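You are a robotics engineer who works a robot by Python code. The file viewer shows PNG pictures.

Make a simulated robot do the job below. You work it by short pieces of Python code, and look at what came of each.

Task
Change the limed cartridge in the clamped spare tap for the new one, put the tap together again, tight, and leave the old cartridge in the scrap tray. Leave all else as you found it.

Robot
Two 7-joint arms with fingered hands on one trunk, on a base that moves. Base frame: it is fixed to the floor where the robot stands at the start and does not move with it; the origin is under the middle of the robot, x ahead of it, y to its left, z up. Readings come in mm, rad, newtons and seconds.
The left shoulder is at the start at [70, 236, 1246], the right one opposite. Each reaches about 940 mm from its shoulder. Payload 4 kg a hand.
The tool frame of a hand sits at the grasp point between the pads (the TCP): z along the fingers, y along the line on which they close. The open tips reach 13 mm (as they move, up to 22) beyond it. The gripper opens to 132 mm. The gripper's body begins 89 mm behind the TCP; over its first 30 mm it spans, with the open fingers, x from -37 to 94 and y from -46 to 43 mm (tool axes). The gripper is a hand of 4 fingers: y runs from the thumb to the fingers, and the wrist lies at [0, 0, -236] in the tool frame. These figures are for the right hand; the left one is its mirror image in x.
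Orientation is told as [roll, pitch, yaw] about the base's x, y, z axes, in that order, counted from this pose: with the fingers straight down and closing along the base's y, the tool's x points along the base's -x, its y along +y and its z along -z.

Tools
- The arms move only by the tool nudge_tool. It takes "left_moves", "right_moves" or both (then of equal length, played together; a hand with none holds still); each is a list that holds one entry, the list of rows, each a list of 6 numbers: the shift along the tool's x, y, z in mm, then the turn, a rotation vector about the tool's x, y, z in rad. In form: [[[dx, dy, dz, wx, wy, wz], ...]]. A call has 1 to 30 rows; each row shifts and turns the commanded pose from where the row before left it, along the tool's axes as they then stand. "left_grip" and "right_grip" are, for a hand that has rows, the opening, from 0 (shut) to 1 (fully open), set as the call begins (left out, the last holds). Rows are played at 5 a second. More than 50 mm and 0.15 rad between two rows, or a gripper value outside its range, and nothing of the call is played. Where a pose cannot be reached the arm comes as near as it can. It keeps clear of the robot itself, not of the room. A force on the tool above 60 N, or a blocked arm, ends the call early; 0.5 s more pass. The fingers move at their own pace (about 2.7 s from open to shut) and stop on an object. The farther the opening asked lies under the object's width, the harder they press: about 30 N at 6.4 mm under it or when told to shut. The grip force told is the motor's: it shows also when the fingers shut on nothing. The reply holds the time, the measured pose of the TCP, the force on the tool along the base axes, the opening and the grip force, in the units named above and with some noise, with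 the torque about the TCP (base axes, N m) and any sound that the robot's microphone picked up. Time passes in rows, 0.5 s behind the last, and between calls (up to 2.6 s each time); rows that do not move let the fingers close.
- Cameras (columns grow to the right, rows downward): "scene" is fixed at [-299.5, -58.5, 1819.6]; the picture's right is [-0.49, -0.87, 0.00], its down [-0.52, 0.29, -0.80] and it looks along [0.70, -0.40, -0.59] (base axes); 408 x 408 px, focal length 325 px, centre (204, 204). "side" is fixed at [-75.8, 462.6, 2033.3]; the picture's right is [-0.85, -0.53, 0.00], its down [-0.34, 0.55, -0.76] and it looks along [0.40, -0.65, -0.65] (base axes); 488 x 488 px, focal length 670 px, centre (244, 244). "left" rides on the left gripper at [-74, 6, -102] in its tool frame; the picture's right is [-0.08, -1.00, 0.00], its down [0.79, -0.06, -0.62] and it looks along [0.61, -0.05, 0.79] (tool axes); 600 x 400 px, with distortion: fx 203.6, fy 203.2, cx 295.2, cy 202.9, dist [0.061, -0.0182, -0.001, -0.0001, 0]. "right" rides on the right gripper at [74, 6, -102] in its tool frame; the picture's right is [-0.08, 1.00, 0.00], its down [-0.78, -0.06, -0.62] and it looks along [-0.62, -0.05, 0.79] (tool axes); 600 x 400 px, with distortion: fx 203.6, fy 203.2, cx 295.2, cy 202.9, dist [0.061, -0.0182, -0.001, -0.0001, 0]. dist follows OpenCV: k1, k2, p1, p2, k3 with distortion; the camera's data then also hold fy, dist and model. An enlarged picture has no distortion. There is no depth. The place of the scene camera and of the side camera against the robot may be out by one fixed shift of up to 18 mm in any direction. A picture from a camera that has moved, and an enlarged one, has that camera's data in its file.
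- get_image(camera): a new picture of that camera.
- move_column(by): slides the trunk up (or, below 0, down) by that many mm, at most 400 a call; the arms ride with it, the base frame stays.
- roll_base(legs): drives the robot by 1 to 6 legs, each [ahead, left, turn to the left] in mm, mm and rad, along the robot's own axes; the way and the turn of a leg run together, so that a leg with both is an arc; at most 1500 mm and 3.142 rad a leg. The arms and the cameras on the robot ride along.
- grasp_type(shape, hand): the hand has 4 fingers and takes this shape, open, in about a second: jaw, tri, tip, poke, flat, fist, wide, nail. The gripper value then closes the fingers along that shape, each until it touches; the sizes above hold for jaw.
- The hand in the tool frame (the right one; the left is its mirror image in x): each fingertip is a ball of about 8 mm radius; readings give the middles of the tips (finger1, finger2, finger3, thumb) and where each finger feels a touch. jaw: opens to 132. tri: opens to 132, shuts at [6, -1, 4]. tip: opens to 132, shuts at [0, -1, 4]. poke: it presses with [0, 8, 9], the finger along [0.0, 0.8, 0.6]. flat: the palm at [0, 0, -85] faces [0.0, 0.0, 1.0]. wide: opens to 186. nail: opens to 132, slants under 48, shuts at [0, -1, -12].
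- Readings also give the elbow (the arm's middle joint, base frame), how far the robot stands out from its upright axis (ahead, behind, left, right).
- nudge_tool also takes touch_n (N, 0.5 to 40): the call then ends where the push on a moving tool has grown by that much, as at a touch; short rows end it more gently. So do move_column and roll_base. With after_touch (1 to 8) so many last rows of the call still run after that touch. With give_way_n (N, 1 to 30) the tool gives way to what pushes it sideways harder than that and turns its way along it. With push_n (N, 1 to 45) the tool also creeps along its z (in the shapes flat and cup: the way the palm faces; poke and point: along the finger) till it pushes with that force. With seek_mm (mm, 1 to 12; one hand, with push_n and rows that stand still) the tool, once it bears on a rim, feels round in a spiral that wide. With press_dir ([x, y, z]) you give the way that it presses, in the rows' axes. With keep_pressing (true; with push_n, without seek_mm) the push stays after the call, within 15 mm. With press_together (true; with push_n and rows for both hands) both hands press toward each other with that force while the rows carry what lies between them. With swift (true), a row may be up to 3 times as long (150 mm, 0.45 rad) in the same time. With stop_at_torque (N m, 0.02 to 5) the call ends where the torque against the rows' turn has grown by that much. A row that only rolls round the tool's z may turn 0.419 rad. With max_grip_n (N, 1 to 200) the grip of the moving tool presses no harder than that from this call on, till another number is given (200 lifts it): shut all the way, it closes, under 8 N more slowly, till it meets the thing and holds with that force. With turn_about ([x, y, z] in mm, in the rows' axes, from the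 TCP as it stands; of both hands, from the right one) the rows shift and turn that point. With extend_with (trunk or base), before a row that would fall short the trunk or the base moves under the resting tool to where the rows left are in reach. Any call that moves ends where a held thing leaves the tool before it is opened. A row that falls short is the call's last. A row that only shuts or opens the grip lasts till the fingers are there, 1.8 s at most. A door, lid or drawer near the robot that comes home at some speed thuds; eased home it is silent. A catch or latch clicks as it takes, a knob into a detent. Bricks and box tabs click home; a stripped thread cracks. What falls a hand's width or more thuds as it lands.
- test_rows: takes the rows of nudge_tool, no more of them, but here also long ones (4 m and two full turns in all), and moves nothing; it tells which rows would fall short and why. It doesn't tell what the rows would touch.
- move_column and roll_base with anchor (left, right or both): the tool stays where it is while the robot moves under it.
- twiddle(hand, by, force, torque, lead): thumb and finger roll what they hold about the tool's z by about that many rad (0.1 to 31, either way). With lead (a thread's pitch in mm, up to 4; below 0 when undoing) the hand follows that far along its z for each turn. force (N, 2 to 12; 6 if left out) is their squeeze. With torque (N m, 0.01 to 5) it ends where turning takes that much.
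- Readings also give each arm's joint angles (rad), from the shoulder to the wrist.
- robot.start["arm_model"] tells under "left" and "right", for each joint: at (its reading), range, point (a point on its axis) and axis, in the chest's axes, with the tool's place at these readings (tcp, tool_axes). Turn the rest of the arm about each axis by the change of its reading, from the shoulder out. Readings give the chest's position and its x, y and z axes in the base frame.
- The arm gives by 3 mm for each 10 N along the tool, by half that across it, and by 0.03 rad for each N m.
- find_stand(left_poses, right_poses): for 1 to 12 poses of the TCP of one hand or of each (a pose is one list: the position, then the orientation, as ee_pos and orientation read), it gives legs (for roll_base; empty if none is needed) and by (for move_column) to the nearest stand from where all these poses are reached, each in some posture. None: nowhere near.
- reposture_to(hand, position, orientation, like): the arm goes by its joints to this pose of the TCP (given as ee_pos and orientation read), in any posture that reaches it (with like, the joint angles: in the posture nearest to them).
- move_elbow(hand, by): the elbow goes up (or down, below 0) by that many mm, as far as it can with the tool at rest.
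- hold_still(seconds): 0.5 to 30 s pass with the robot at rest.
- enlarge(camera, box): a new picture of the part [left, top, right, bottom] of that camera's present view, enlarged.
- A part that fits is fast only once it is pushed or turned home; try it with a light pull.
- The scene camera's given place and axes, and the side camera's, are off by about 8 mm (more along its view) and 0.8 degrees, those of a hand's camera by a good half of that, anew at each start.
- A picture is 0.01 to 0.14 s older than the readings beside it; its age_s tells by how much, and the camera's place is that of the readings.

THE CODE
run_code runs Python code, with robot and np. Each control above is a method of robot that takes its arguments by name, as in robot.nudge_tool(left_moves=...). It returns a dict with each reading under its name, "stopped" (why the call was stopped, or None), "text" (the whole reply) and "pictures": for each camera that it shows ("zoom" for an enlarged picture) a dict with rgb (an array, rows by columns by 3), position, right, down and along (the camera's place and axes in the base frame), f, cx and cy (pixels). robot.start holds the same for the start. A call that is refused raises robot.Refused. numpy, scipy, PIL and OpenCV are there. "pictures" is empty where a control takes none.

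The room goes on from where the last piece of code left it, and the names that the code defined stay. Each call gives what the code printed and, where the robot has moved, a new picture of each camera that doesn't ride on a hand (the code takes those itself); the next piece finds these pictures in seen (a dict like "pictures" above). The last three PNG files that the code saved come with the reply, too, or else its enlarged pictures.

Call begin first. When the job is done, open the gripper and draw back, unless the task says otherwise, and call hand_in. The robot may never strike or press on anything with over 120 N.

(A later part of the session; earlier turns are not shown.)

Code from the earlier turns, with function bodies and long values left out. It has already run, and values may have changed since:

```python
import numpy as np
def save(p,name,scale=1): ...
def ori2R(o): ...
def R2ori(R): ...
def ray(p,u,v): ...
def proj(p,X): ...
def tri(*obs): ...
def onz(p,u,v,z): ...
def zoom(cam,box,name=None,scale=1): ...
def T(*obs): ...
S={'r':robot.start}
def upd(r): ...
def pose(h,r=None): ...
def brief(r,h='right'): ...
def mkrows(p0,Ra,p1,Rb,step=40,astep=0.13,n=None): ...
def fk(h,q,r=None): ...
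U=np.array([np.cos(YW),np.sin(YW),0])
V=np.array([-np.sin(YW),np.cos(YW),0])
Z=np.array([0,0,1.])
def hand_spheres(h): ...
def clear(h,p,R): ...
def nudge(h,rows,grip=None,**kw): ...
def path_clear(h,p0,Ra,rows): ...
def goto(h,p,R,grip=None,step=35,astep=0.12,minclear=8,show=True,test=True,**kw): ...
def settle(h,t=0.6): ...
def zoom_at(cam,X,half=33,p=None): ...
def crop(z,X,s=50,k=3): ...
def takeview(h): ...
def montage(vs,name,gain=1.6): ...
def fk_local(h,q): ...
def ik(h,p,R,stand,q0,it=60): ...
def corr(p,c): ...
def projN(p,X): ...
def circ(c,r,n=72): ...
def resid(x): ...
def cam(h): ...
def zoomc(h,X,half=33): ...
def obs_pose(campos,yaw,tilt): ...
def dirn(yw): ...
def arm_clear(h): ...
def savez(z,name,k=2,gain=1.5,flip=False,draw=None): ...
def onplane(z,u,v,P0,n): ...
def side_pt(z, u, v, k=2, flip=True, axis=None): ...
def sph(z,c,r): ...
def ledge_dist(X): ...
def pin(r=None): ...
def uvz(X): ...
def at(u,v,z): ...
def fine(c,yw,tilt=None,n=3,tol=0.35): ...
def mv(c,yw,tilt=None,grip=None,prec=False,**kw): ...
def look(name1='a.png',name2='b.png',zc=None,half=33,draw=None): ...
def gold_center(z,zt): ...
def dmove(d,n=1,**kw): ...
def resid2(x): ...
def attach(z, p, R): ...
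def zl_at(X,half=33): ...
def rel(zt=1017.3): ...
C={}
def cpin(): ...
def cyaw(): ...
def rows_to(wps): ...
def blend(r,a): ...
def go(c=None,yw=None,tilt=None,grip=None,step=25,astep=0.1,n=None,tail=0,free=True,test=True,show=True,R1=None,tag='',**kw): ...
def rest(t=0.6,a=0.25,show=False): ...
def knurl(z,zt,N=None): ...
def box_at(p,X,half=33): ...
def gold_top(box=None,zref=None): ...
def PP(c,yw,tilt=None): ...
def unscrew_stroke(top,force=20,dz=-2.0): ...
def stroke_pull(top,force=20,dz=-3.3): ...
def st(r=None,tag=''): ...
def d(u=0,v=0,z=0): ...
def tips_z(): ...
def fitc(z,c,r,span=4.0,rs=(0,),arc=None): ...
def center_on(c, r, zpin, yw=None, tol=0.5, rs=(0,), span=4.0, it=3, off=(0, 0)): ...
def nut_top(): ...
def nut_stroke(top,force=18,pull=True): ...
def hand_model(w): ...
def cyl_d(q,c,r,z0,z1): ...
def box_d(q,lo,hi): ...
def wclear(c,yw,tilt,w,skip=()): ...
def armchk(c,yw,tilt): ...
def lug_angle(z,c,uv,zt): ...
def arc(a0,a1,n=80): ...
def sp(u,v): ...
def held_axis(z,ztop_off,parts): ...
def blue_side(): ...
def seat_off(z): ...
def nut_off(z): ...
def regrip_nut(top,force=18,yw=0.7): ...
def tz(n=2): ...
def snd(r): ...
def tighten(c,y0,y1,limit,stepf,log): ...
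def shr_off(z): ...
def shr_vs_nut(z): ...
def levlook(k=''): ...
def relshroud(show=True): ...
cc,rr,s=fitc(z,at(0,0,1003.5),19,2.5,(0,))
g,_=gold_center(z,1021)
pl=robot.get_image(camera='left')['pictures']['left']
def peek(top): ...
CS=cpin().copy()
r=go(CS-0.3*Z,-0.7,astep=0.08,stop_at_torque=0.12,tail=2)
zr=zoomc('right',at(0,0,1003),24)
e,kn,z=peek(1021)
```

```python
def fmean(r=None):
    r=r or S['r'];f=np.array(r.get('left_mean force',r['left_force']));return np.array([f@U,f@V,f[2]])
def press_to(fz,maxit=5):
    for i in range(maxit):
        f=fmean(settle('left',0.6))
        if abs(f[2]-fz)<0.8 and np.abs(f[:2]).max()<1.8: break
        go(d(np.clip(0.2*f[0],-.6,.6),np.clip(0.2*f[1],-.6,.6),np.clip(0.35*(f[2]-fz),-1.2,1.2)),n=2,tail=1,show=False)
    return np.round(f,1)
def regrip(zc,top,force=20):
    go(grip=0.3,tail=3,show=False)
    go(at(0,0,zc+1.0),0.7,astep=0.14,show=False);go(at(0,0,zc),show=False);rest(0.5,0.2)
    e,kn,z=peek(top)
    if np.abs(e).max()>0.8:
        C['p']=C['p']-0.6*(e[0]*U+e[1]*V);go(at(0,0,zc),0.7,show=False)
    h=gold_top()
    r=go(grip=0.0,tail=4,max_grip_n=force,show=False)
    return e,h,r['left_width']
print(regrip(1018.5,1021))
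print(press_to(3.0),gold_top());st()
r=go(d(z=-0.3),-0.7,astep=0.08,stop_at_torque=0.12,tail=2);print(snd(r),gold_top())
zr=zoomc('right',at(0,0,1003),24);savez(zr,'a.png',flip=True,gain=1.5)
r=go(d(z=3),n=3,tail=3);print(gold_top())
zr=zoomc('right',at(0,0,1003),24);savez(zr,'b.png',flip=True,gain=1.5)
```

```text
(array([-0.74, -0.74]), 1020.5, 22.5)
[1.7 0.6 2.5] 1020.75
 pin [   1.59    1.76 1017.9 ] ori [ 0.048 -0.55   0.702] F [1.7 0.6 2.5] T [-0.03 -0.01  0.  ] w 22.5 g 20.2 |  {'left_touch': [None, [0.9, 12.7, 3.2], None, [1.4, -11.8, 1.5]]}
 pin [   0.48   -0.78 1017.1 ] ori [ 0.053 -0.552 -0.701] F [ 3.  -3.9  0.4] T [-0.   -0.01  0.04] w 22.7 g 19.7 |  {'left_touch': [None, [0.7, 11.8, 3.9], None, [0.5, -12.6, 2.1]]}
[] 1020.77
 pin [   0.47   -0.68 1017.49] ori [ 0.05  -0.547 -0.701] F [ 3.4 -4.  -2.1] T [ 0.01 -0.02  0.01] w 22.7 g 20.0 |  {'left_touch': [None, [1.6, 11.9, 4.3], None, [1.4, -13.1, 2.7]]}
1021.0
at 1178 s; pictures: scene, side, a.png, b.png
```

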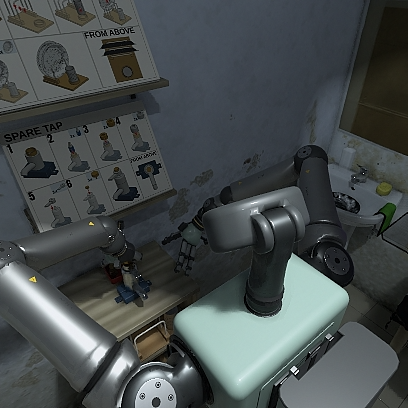

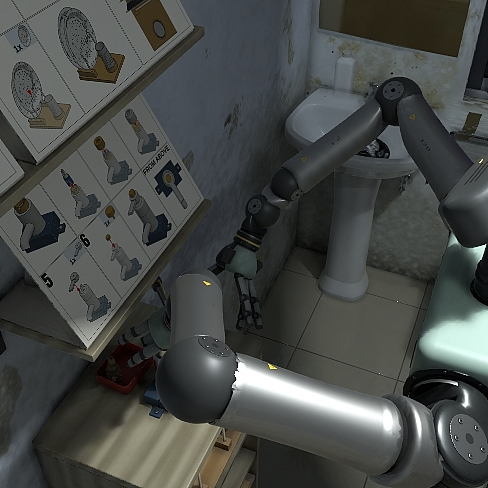

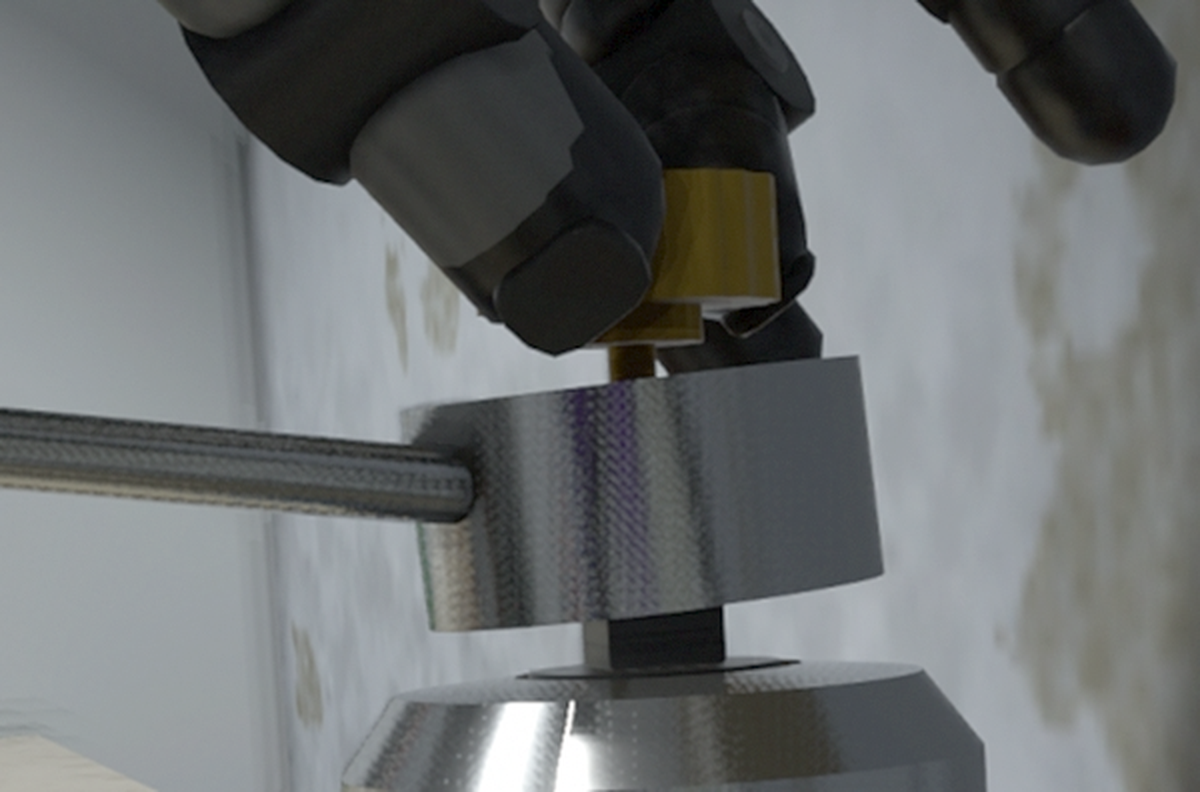

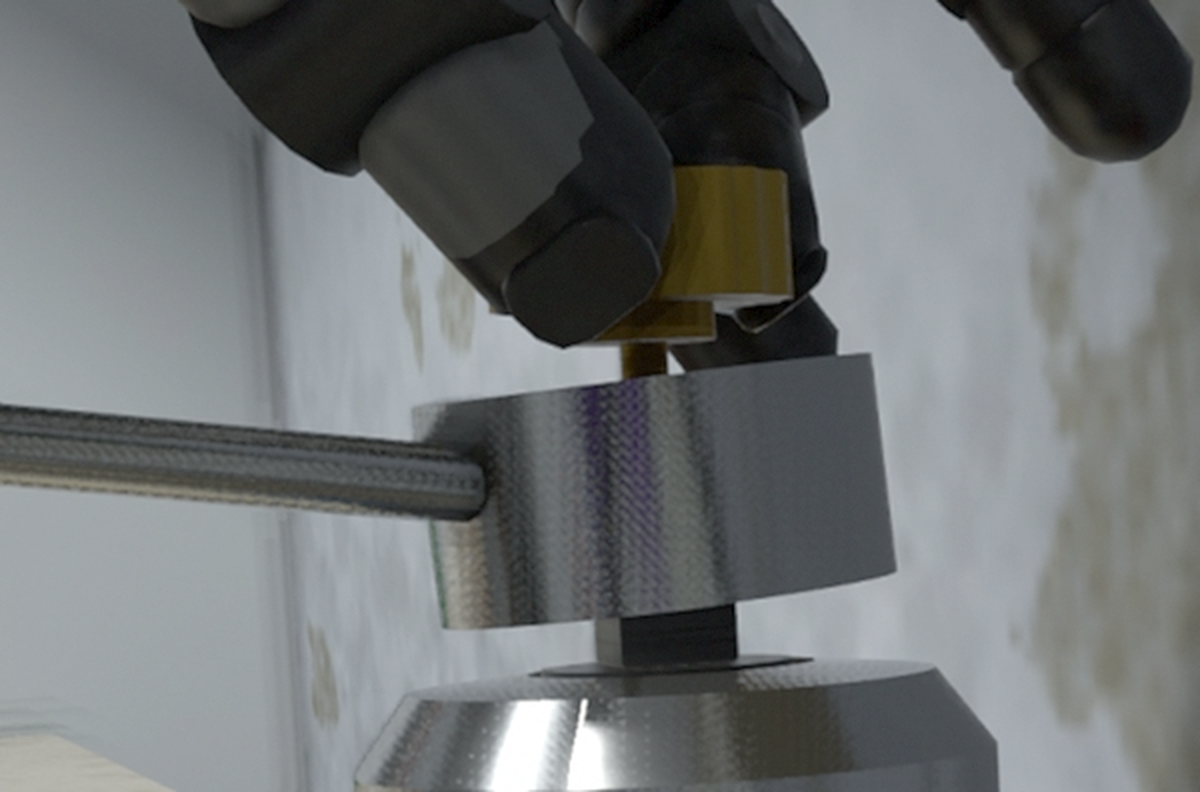

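```python
go(d(z=-3),n=2,show=False)
def cw(top,force=20,lim=0.12):
    zc=max(top-2.7,1016.0)
    e,h,w=regrip(zc,top,force)
    r=go(at(0,0,zc-0.3),-0.7,astep=0.09,stop_at_torque=lim,tail=2,show=False);t=tz(1)
    print('rel',e,'top before',h,'w',w,r['left_width'],'F',np.round(fmean(),1),'Tz',round(float(t),3),'pin z',round(pin()[2],1),r['stopped'],snd(r))
    return h,t,r
top=1020.3
for i in range(6):
    h,t,r=cw(top);top=h-0.25
    if r['stopped'] or t>0.07: break
zr=zoomc('right',at(0,0,1003),24);savez(zr,'b.png',flip=True,gain=1.5)
```

```text
rel [-0.61  0.07] top before 1020.3 w 18.7 18.9 F [ 0.7 -2.  -0.6] Tz 0.005 pin z 1016.5 None []
rel [ 0.12 -0.41] top before 1020.02 w 21.2 21.1 F [ 1.9 -1.7 -0.1] Tz 0.035 pin z 1018.3 None []
rel [ 0.33 -0.71] top before 1019.8 w 20.5 20.5 F [ 0.7 -1.2  4.2] Tz 0.025 pin z 1018.5 None []
rel [-1.36 -0.91] top before 1019.6 w 19.6 19.9 F [ 1.2 -3.8  0.3] Tz 0.025 pin z 1016.2 None []
rel [ 0.34 -0.02] top before 1019.38 w 21.2 21.1 F [-3.1 -1.5  0.1] Tz 0.005 pin z 1017.6 None []
rel [ 0.37 -0.55] top before 1019.1 w 21.7 21.7 F [ 1.3 -2.1  2.7] Tz 0.02 pin z 1018.0 None []
at 1252 s; pictures: scene, side, b.png
```

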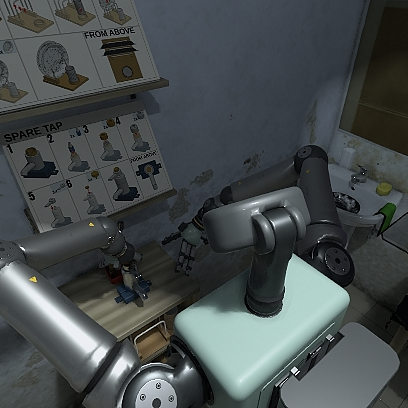

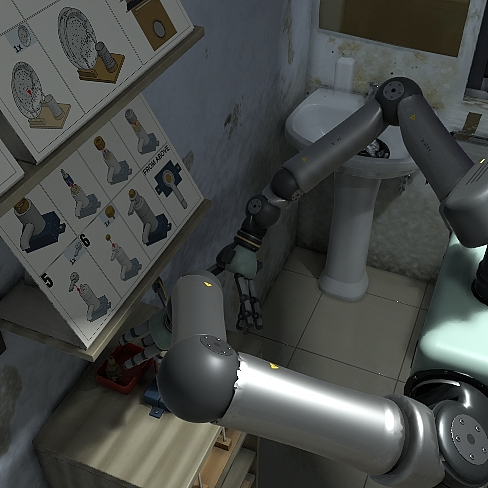

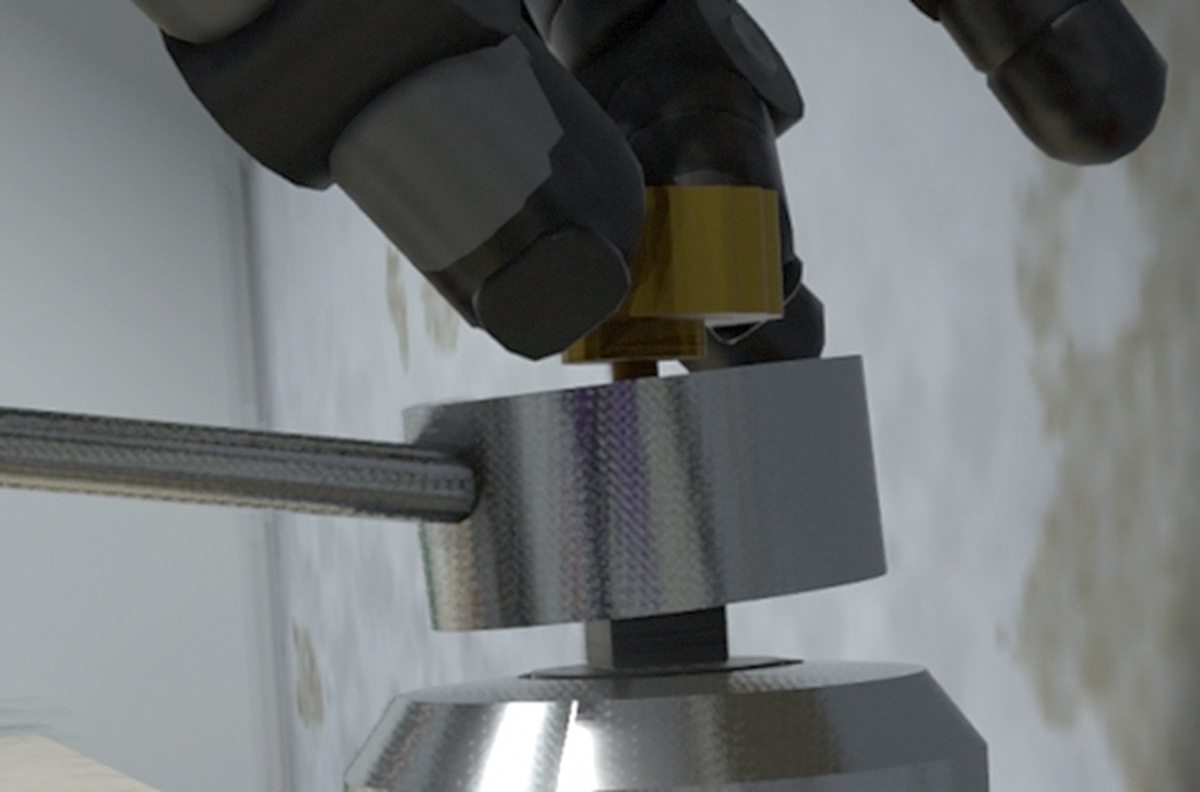

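```python
for i in range(5):
    h,t,r=cw(top,lim=0.1);top=h-0.25
    if r['stopped'] or t>0.07: break
zr=zoomc('right',at(0,0,1003),24);savez(zr,'b.png',flip=True,gain=1.5)
```

```text
rel [ 0.33 -1.24] top before 1018.98 w 19.3 19.1 F [-0.5 -2.3  0.3] Tz -0.005 pin z 1016.4 None []
rel [-0.76  0.07] top before 1018.7 w 21.2 21.2 F [ 0.2 -2.  -0.1] Tz 0.015 pin z 1018.2 None []
rel [-0.94 -0.56] top before 1018.4 w 21.6 21.6 F [-0.3  1.8  0.5] Tz 0.02 pin z 1016.3 None []
rel [ 0.14 -1.16] top before 1018.2 w 20.7 20.1 F [-3.3  0.6  0.1] Tz 0.015 pin z 1016.1 None []
rel [-0.26  0.19] top before 1018.0 w 20.8 20.8 F [ 0.3 -0.8 -1.5] Tz 0.025 pin z 1016.2 None []
at 1315 s; pictures: scene, side, b.png
```

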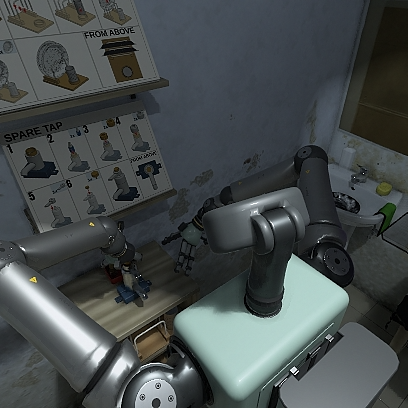

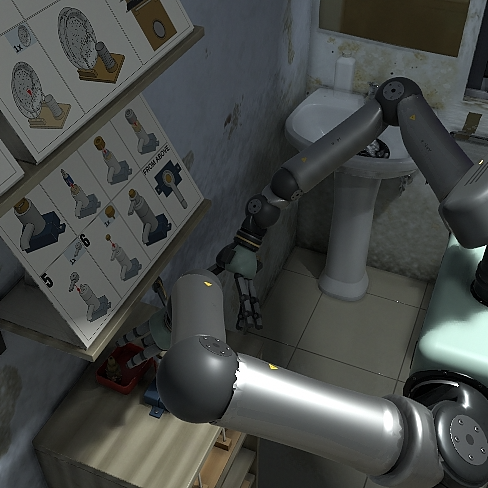

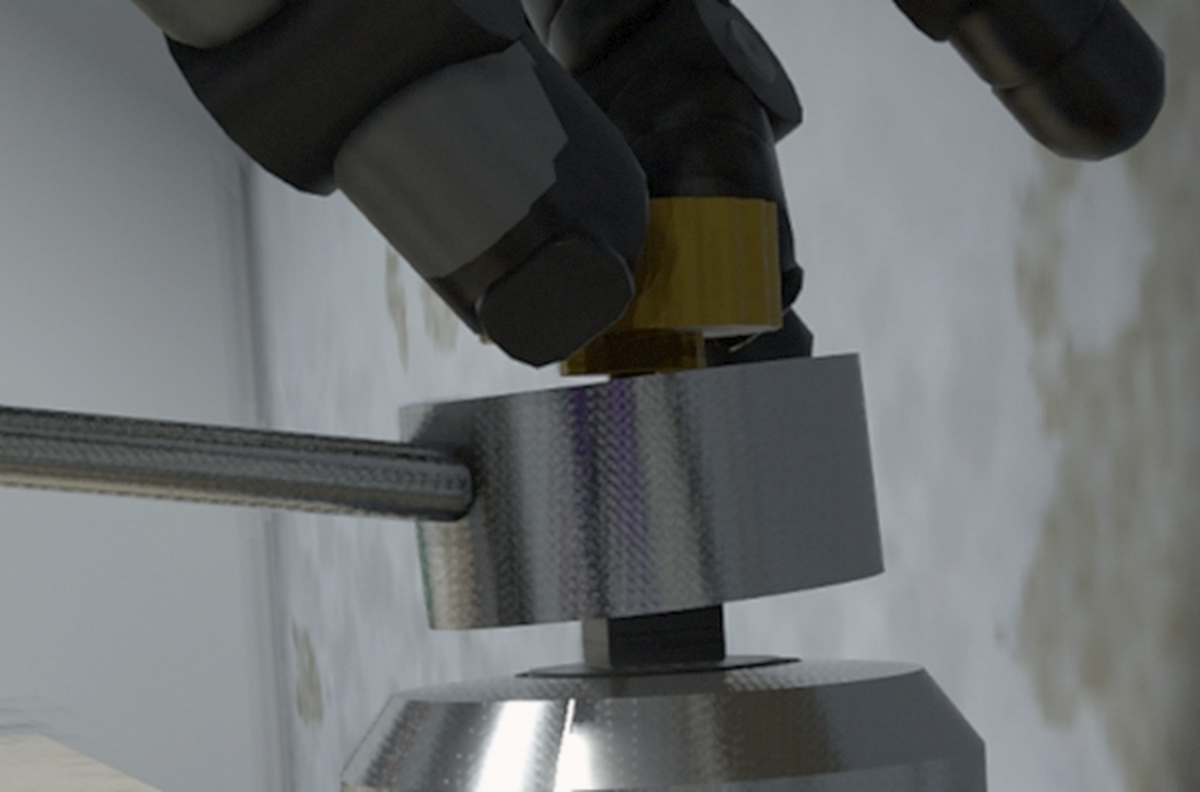

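```python
TL=[]
def cw_fine(top,limit=0.07,force=22,zc=1015.8):
    e,h,w=regrip(zc,top,force);log=[]
    t0=tz(1)
    done=tighten(at(0,0,zc-0.1),0.7,-0.7,limit,lambda t:0.28 if t<0.045 else 0.1,log)
    print('rel',e,'top before',h,'w',w,S['r']['left_width'],'t0',round(float(t0),3),'F',np.round(fmean(),1),'pin z',round(pin()[2],1),log)
    TL.append(log);return h,done
for i in range(3):
    h,done=cw_fine(top);top=h-0.22
    if done: break
zr=zoomc('right',at(0,0,1003),24);savez(zr,'b.png',flip=True,gain=1.5)
```

```text
rel [0.05 0.4 ] top before 1017.7 w 20.2 19.6 t0 -0.02 F [ 0.2  1.  -0.2] pin z 1017.7 [(0.42, 0.425, 0.047), (0.32, 0.32, 0.02), (0.04, 0.042, 0.007), (-0.24, -0.237, 0.003), (-0.52, -0.524, 0.02), (-0.7, -0.701, 0.017)]
rel [ 0.45 -0.28] top before 1017.5 w 21.9 21.7 t0 0.025 F [ 1.4 -1.4  0.2] pin z 1016.2 [(0.42, 0.424, 0.06), (0.32, 0.32, 0.04), (0.04, 0.04, 0.007), (-0.24, -0.239, 0.007), (-0.52, -0.522, 0.017), (-0.7, -0.701, -0.01)]
rel [-0.02 -1.56] top before 1017.3 w 20.4 19.9 t0 -0.025 F [ 0.7 -0.8 -0.2] pin z 1016.6 [(0.42, 0.419, 0.05), (0.32, 0.318, 0.01), (0.04, 0.043, 0.023), (-0.24, -0.246, 0.027), (-0.52, -0.52, 0.023), (-0.7, -0.696, 0.023)]
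at 1390 s; pictures: scene, side, b.png
```

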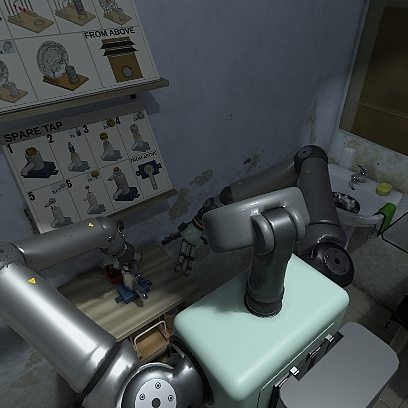

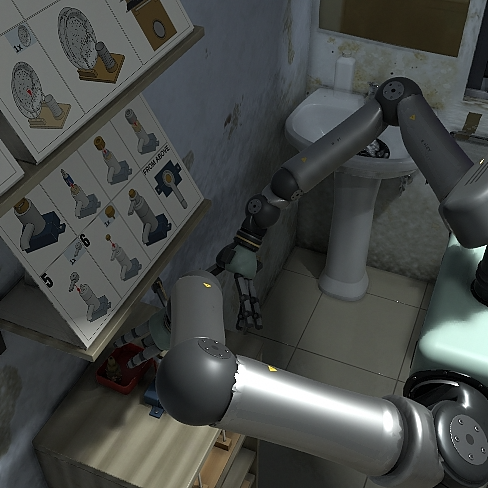

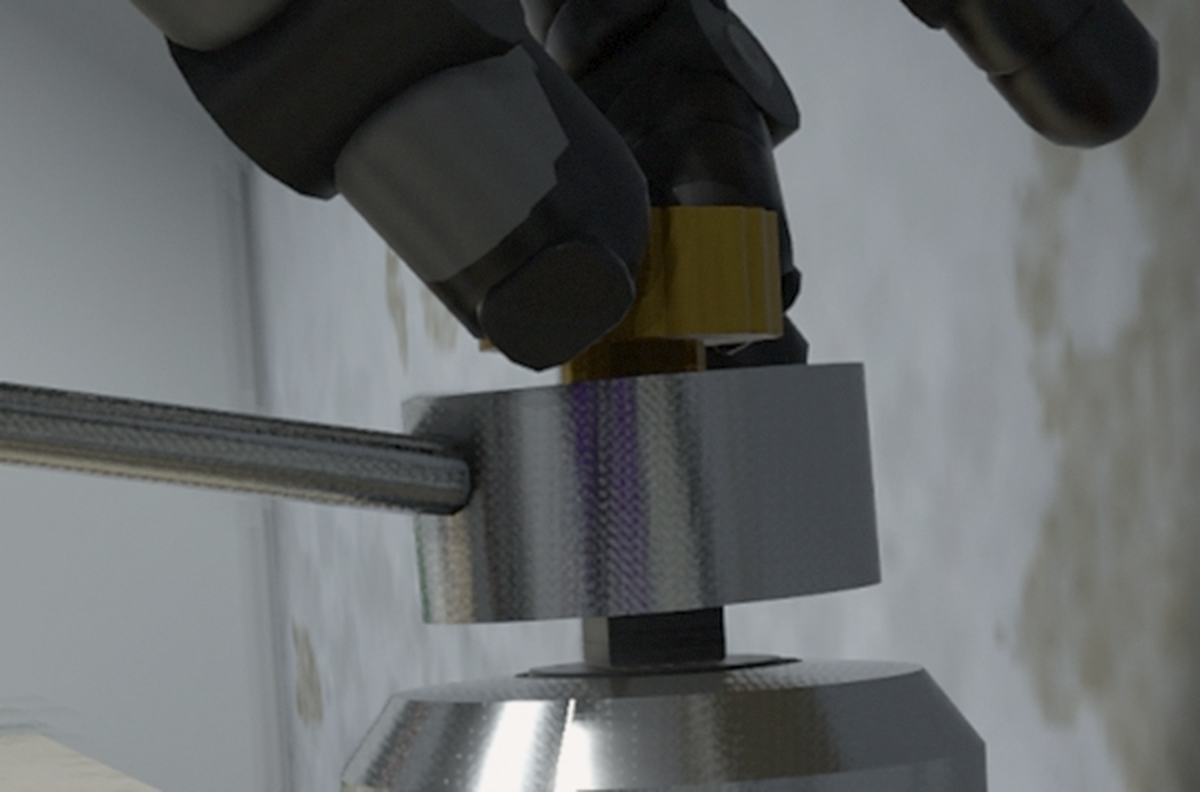

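```python
for i in range(2):
    h,done=cw_fine(top,limit=0.075,zc=1015.4);top=h-0.22
    if done: break
zr=zoomc('right',at(0,0,1003),24);savez(zr,'b.png',flip=True,gain=1.5)
e,kn,z=peek(1017);print(e,kn);savez(z,'c.png',gain=2,draw=[([pin()],(255,0,0))])
```

```text
rel [-0.94  0.11] top before 1017.0 w 20.5 20.3 t0 -0.01 F [ 0.3 -3.9  0.2] pin z 1016.8 [(0.42, 0.421, 0.017), (0.14, 0.141, 0.007), (-0.14, -0.147, 0.013), (-0.42, -0.421, 0.01), (-0.7, -0.709, 0.003)]
rel [-0.18 -1.91] top before 1016.8 w 21.0 20.4 t0 0.025 F [ 0.3 -2.7 -0. ] pin z 1016.2 [(0.42, 0.419, 0.02), (0.14, 0.139, 0.04), (-0.14, -0.143, -0.003), (-0.42, -0.421, 0.047), (-0.52, -0.526, 0.043), (-0.7, -0.705, 0.033)]
[-0.15  0.08] 9.9
at 1441 s; pictures: scene, side, b.png, c.png
```

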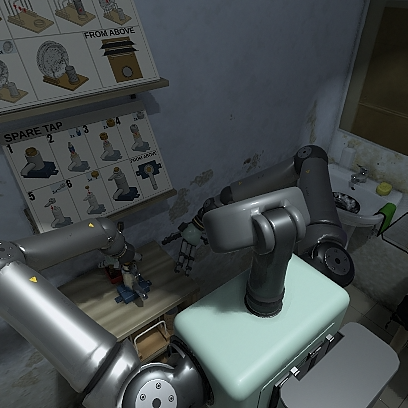

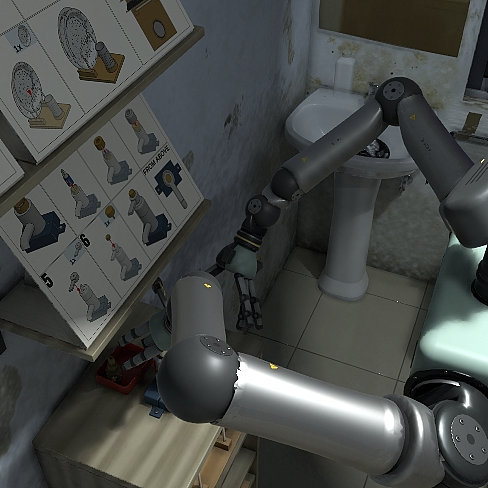

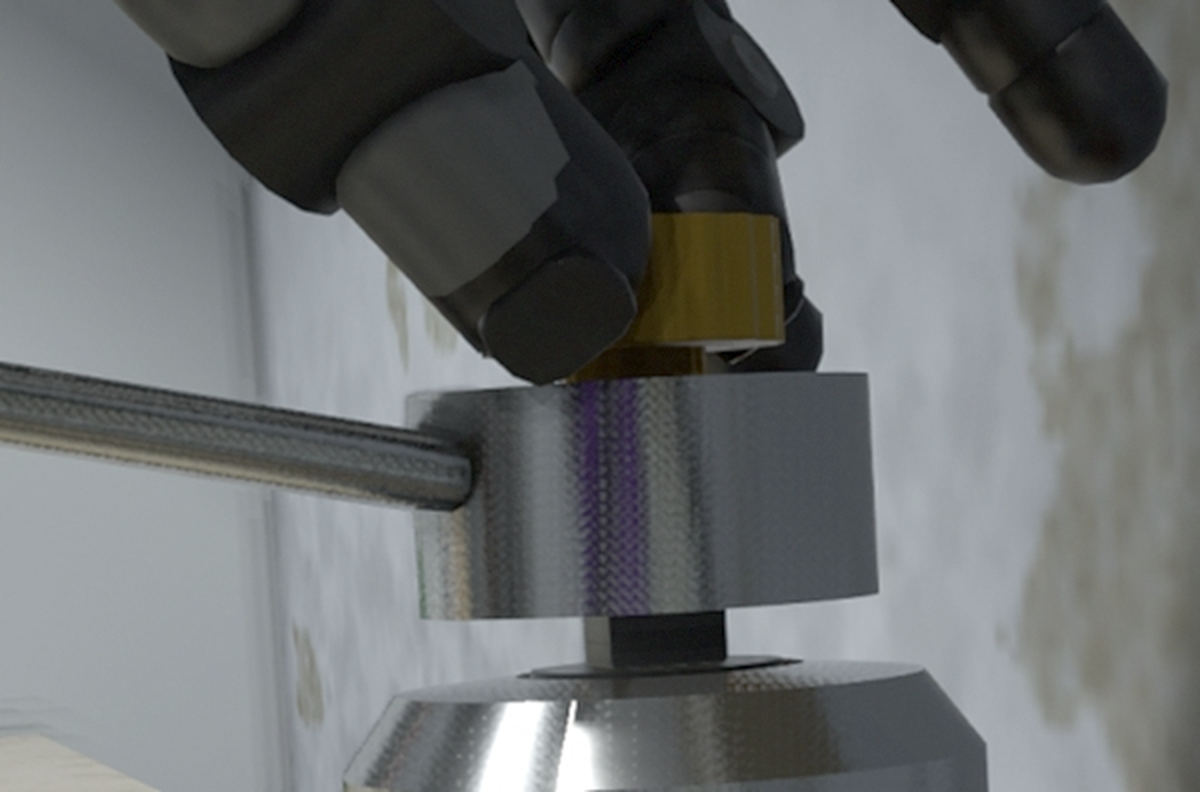

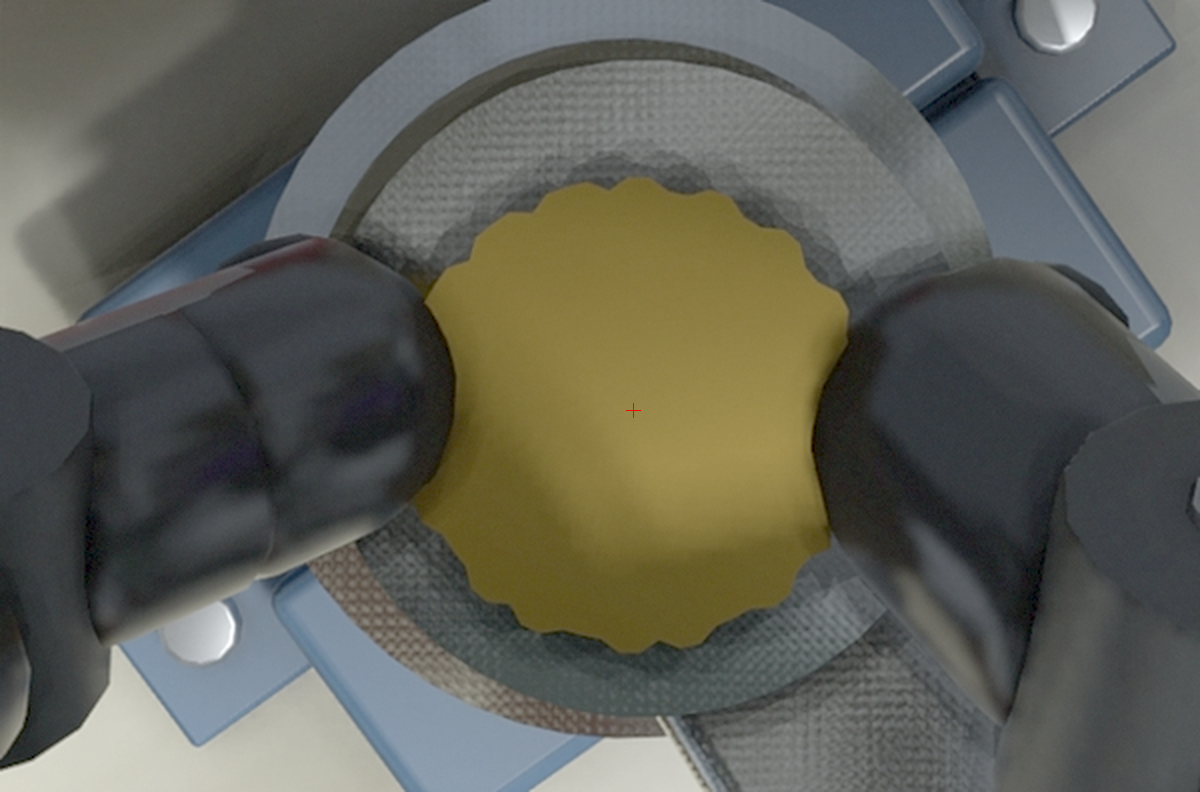

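```python
e,h,w=regrip(1015.4,1016.6,25);log=[];print(e,h,w,'t0',tz(3))
e,kn0,z=peek(1016.6);savez(z,'a.png',gain=2)
done=tighten(at(0,0,1015.3),0.7,-0.7,0.11,lambda t:0.12 if t<0.06 else 0.08,log);print(log,done);st()
zr=zoomc('right',at(0,0,1003),24);savez(zr,'b.png',flip=True,gain=1.5)
e,kn,z=peek(1016.6);print(e,kn0,kn);savez(z,'c.png',gain=2,draw=[([pin()],(255,0,0))])
```

```text
[-0.07 -0.88] 1016.6 21.8 t0 -0.0275
[(0.58, 0.584, 0.053), (0.46, 0.457, 0.067), (0.38, 0.381, 0.07), (0.3, 0.299, 0.057), (0.18, 0.182, 0.06), (0.1, 0.1, 0.09), (0.02, 0.02, 0.083), (-0.06, -0.06, 0.093), (-0.14, -0.138, 0.127)] True
 pin [   1.96    1.23 1016.02] ori [ 0.043 -0.559 -0.138] F [ 1.3 -2.9 -3.9] T [-0.01  0.01  0.14] w 21.6 g 25.0 |  {'left_touch': [None, [0.5, 12.2, 3.1], None, [-0.1, -13.1, 2.1]]}
[-0.71 -0.33] 9.8 5.4
at 1468 s; pictures: scene, side, a.png, b.png, c.png
```

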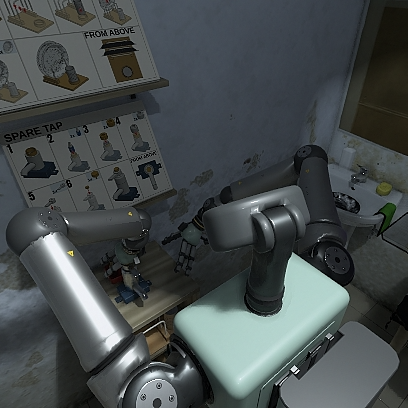

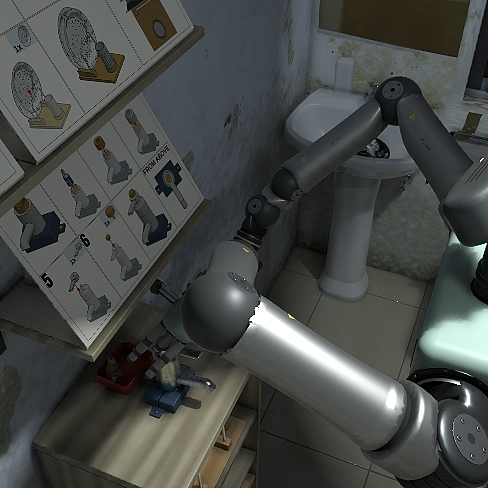

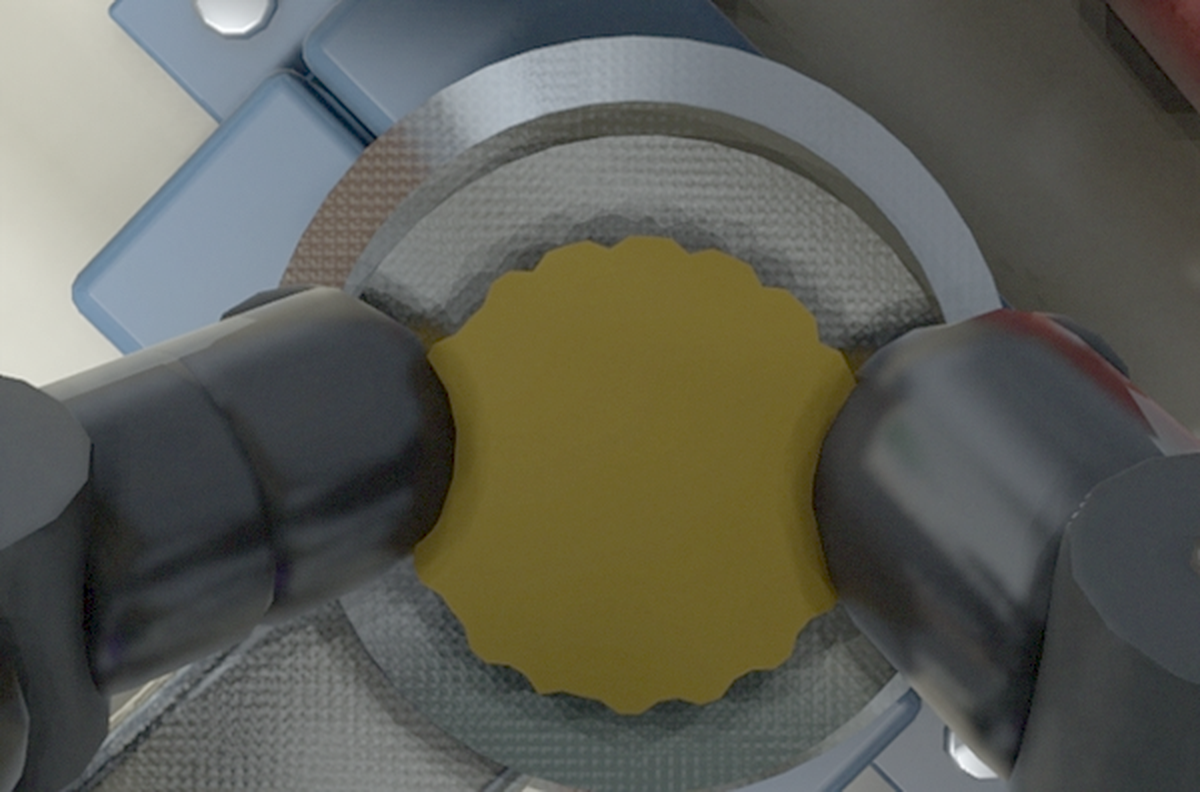

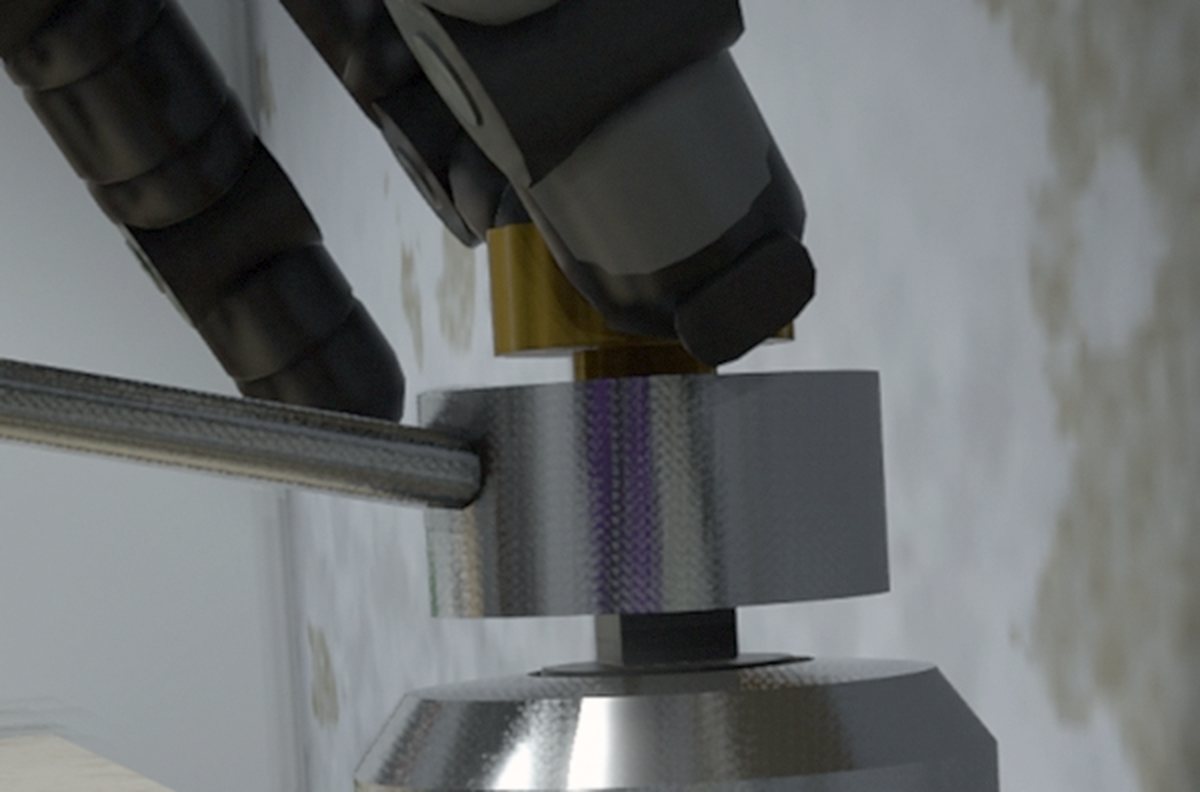

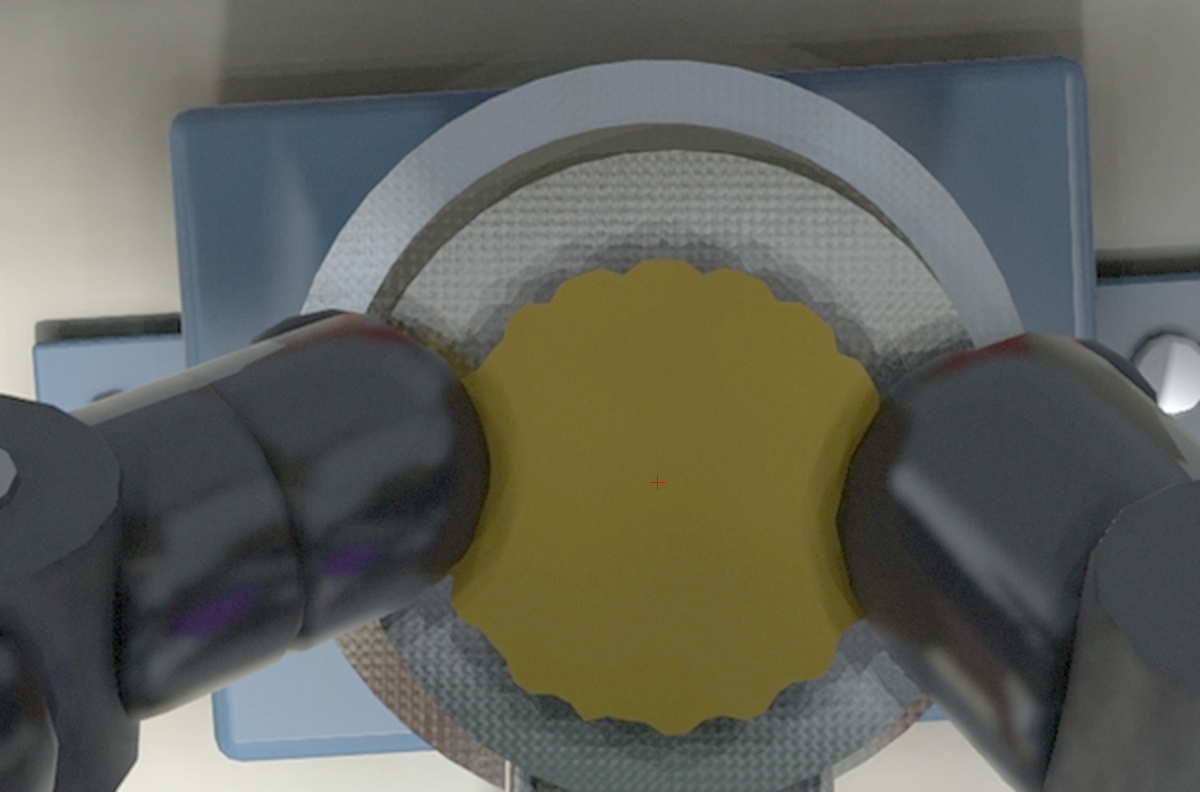

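```python
print('now',tz(6))
yw=-0.14;c=at(0,0,1015.0)
for i in range(6):
    yw-=0.07;r=go(c,yw,astep=0.035,tail=1,stop_at_torque=0.1,show=False);t=tz(5)
    print(round(yw,2),round(float(t),3),np.round(fmean(),1),S['r']['left_width'],r['stopped'],snd(r),snd(S['r']))
    if t>=0.145 or r['stopped'] or snd(r): break
e,kn,z=peek(1016.6);print(e,kn);savez(z,'c.png',gain=2,draw=[([pin()],(255,0,0))])
zr=zoomc('right',at(0,0,1003),24);savez(zr,'b.png',flip=True,gain=1.5)
```

```text
now 0.1042857142857143
-0.21 0.113 [ 1.6 -2.8 -1.5] 21.6 None [] []
-0.28 0.125 [ 0.  -4.8 -0.6] 21.6 None [] []
-0.35 0.125 [-0.7 -4.9 -1.9] 21.4 None [] []
-0.42 0.13 [-0.1 -5.  -1.5] 21.4 None [] []
-0.49 0.15 [ 0.1 -5.2 -1.2] 20.9 None [] []
[-0.81 -0.47] 7.1
at 1489 s; pictures: scene, side, c.png, b.png
```

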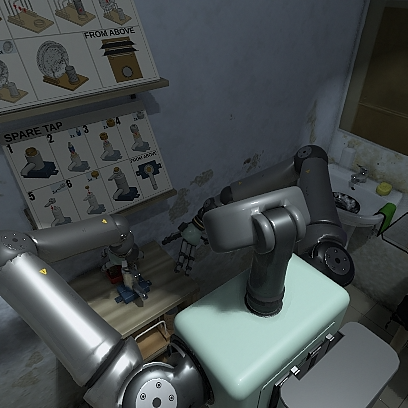

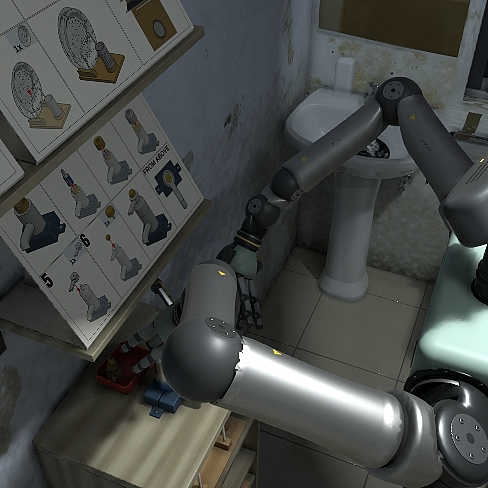

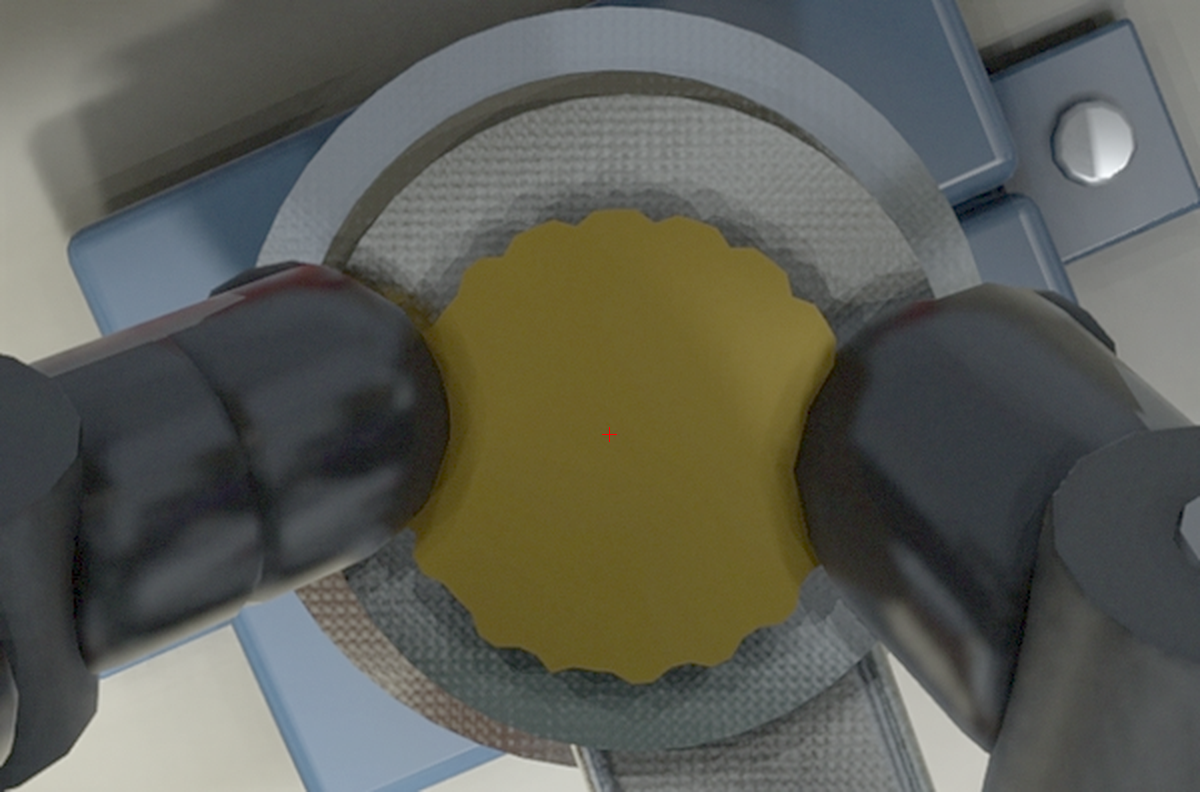

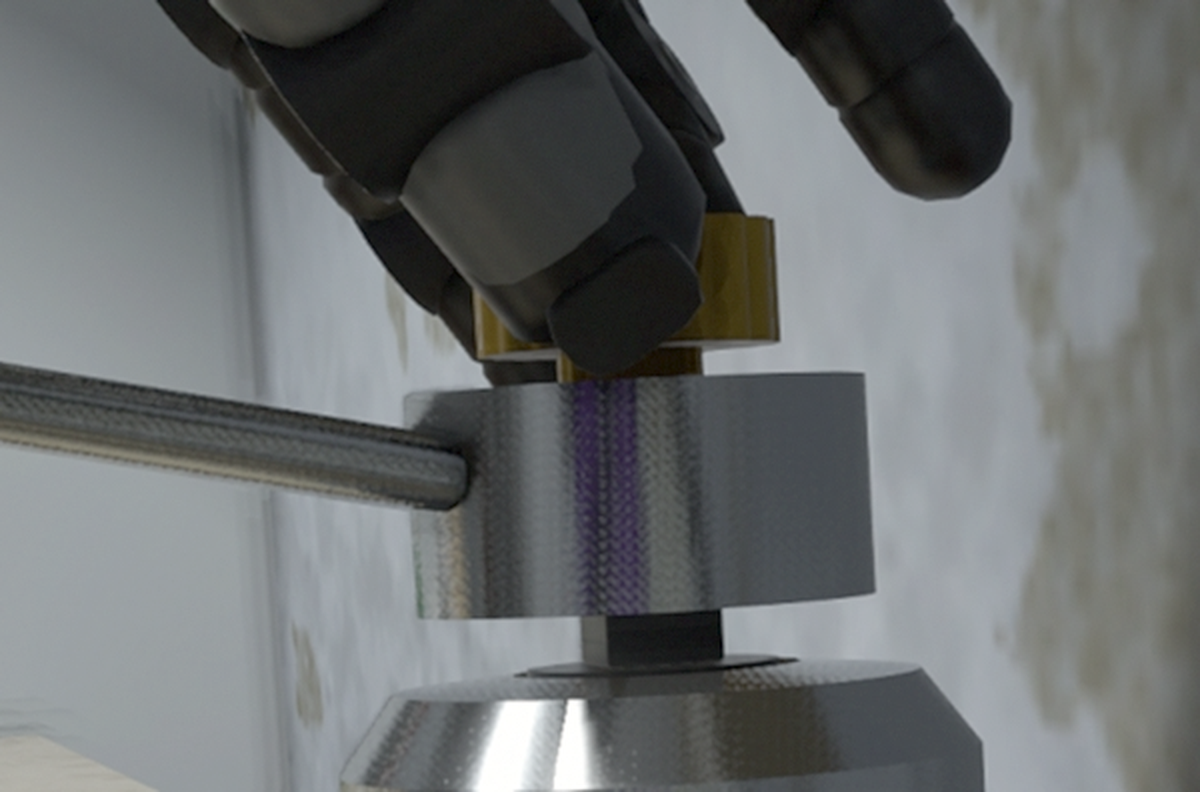

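```python
go(grip=0.36,tail=4)
go(at(0,0,1036),R1=C['R'],step=8,show=False)
go(at(-3,0,1038),0,tail=2);rest(1.0,0.2,True)
zr=zoomc('right',at(0,0,1003),24);savez(zr,'b.png',flip=True,gain=1.5)
print('gold top',gold_top())
zr2=zoomc('right',at(-20,0,945),85);savez(zr2,'c.png',flip=True,gain=1.7)
z=zl_at(at(-15,0,1005),110);cc,rr,s=fitc(z,at(0,0,1003.5),19,2.5,(0,));print(uvz(cc))
savez(z,'a.png',gain=2,draw=[([cc,cc-100*U+8*Z],(255,0,0))])
```

```text
pin [   1.79   -0.1  1015.62] ori [ 0.05  -0.557 -0.49 ] F [-0.3 -0.5 -0.3] T [-0.   -0.02 -0.02] w 48.5 g 0.1 |  
 pin [  -2.87    1.87 1040.21] ori [ 0.041 -0.555 -0.005] F [-0.2  0.4  0. ] T [-0.01  0.01 -0.02] w 48.3 g 0.0 |  
rest pin [  -2.88    1.78 1040.31] ori [ 0.044 -0.557 -0.004] F [ 0.3  0.  -0. ] T [ 0.   -0.04 -0.01] w 48.3 g 0.1 |  
gold top 1016.5
[  -0.51   -0.03 1003.5 ]
at 1496 s; pictures: scene, side, b.png, c.png, a.png
```

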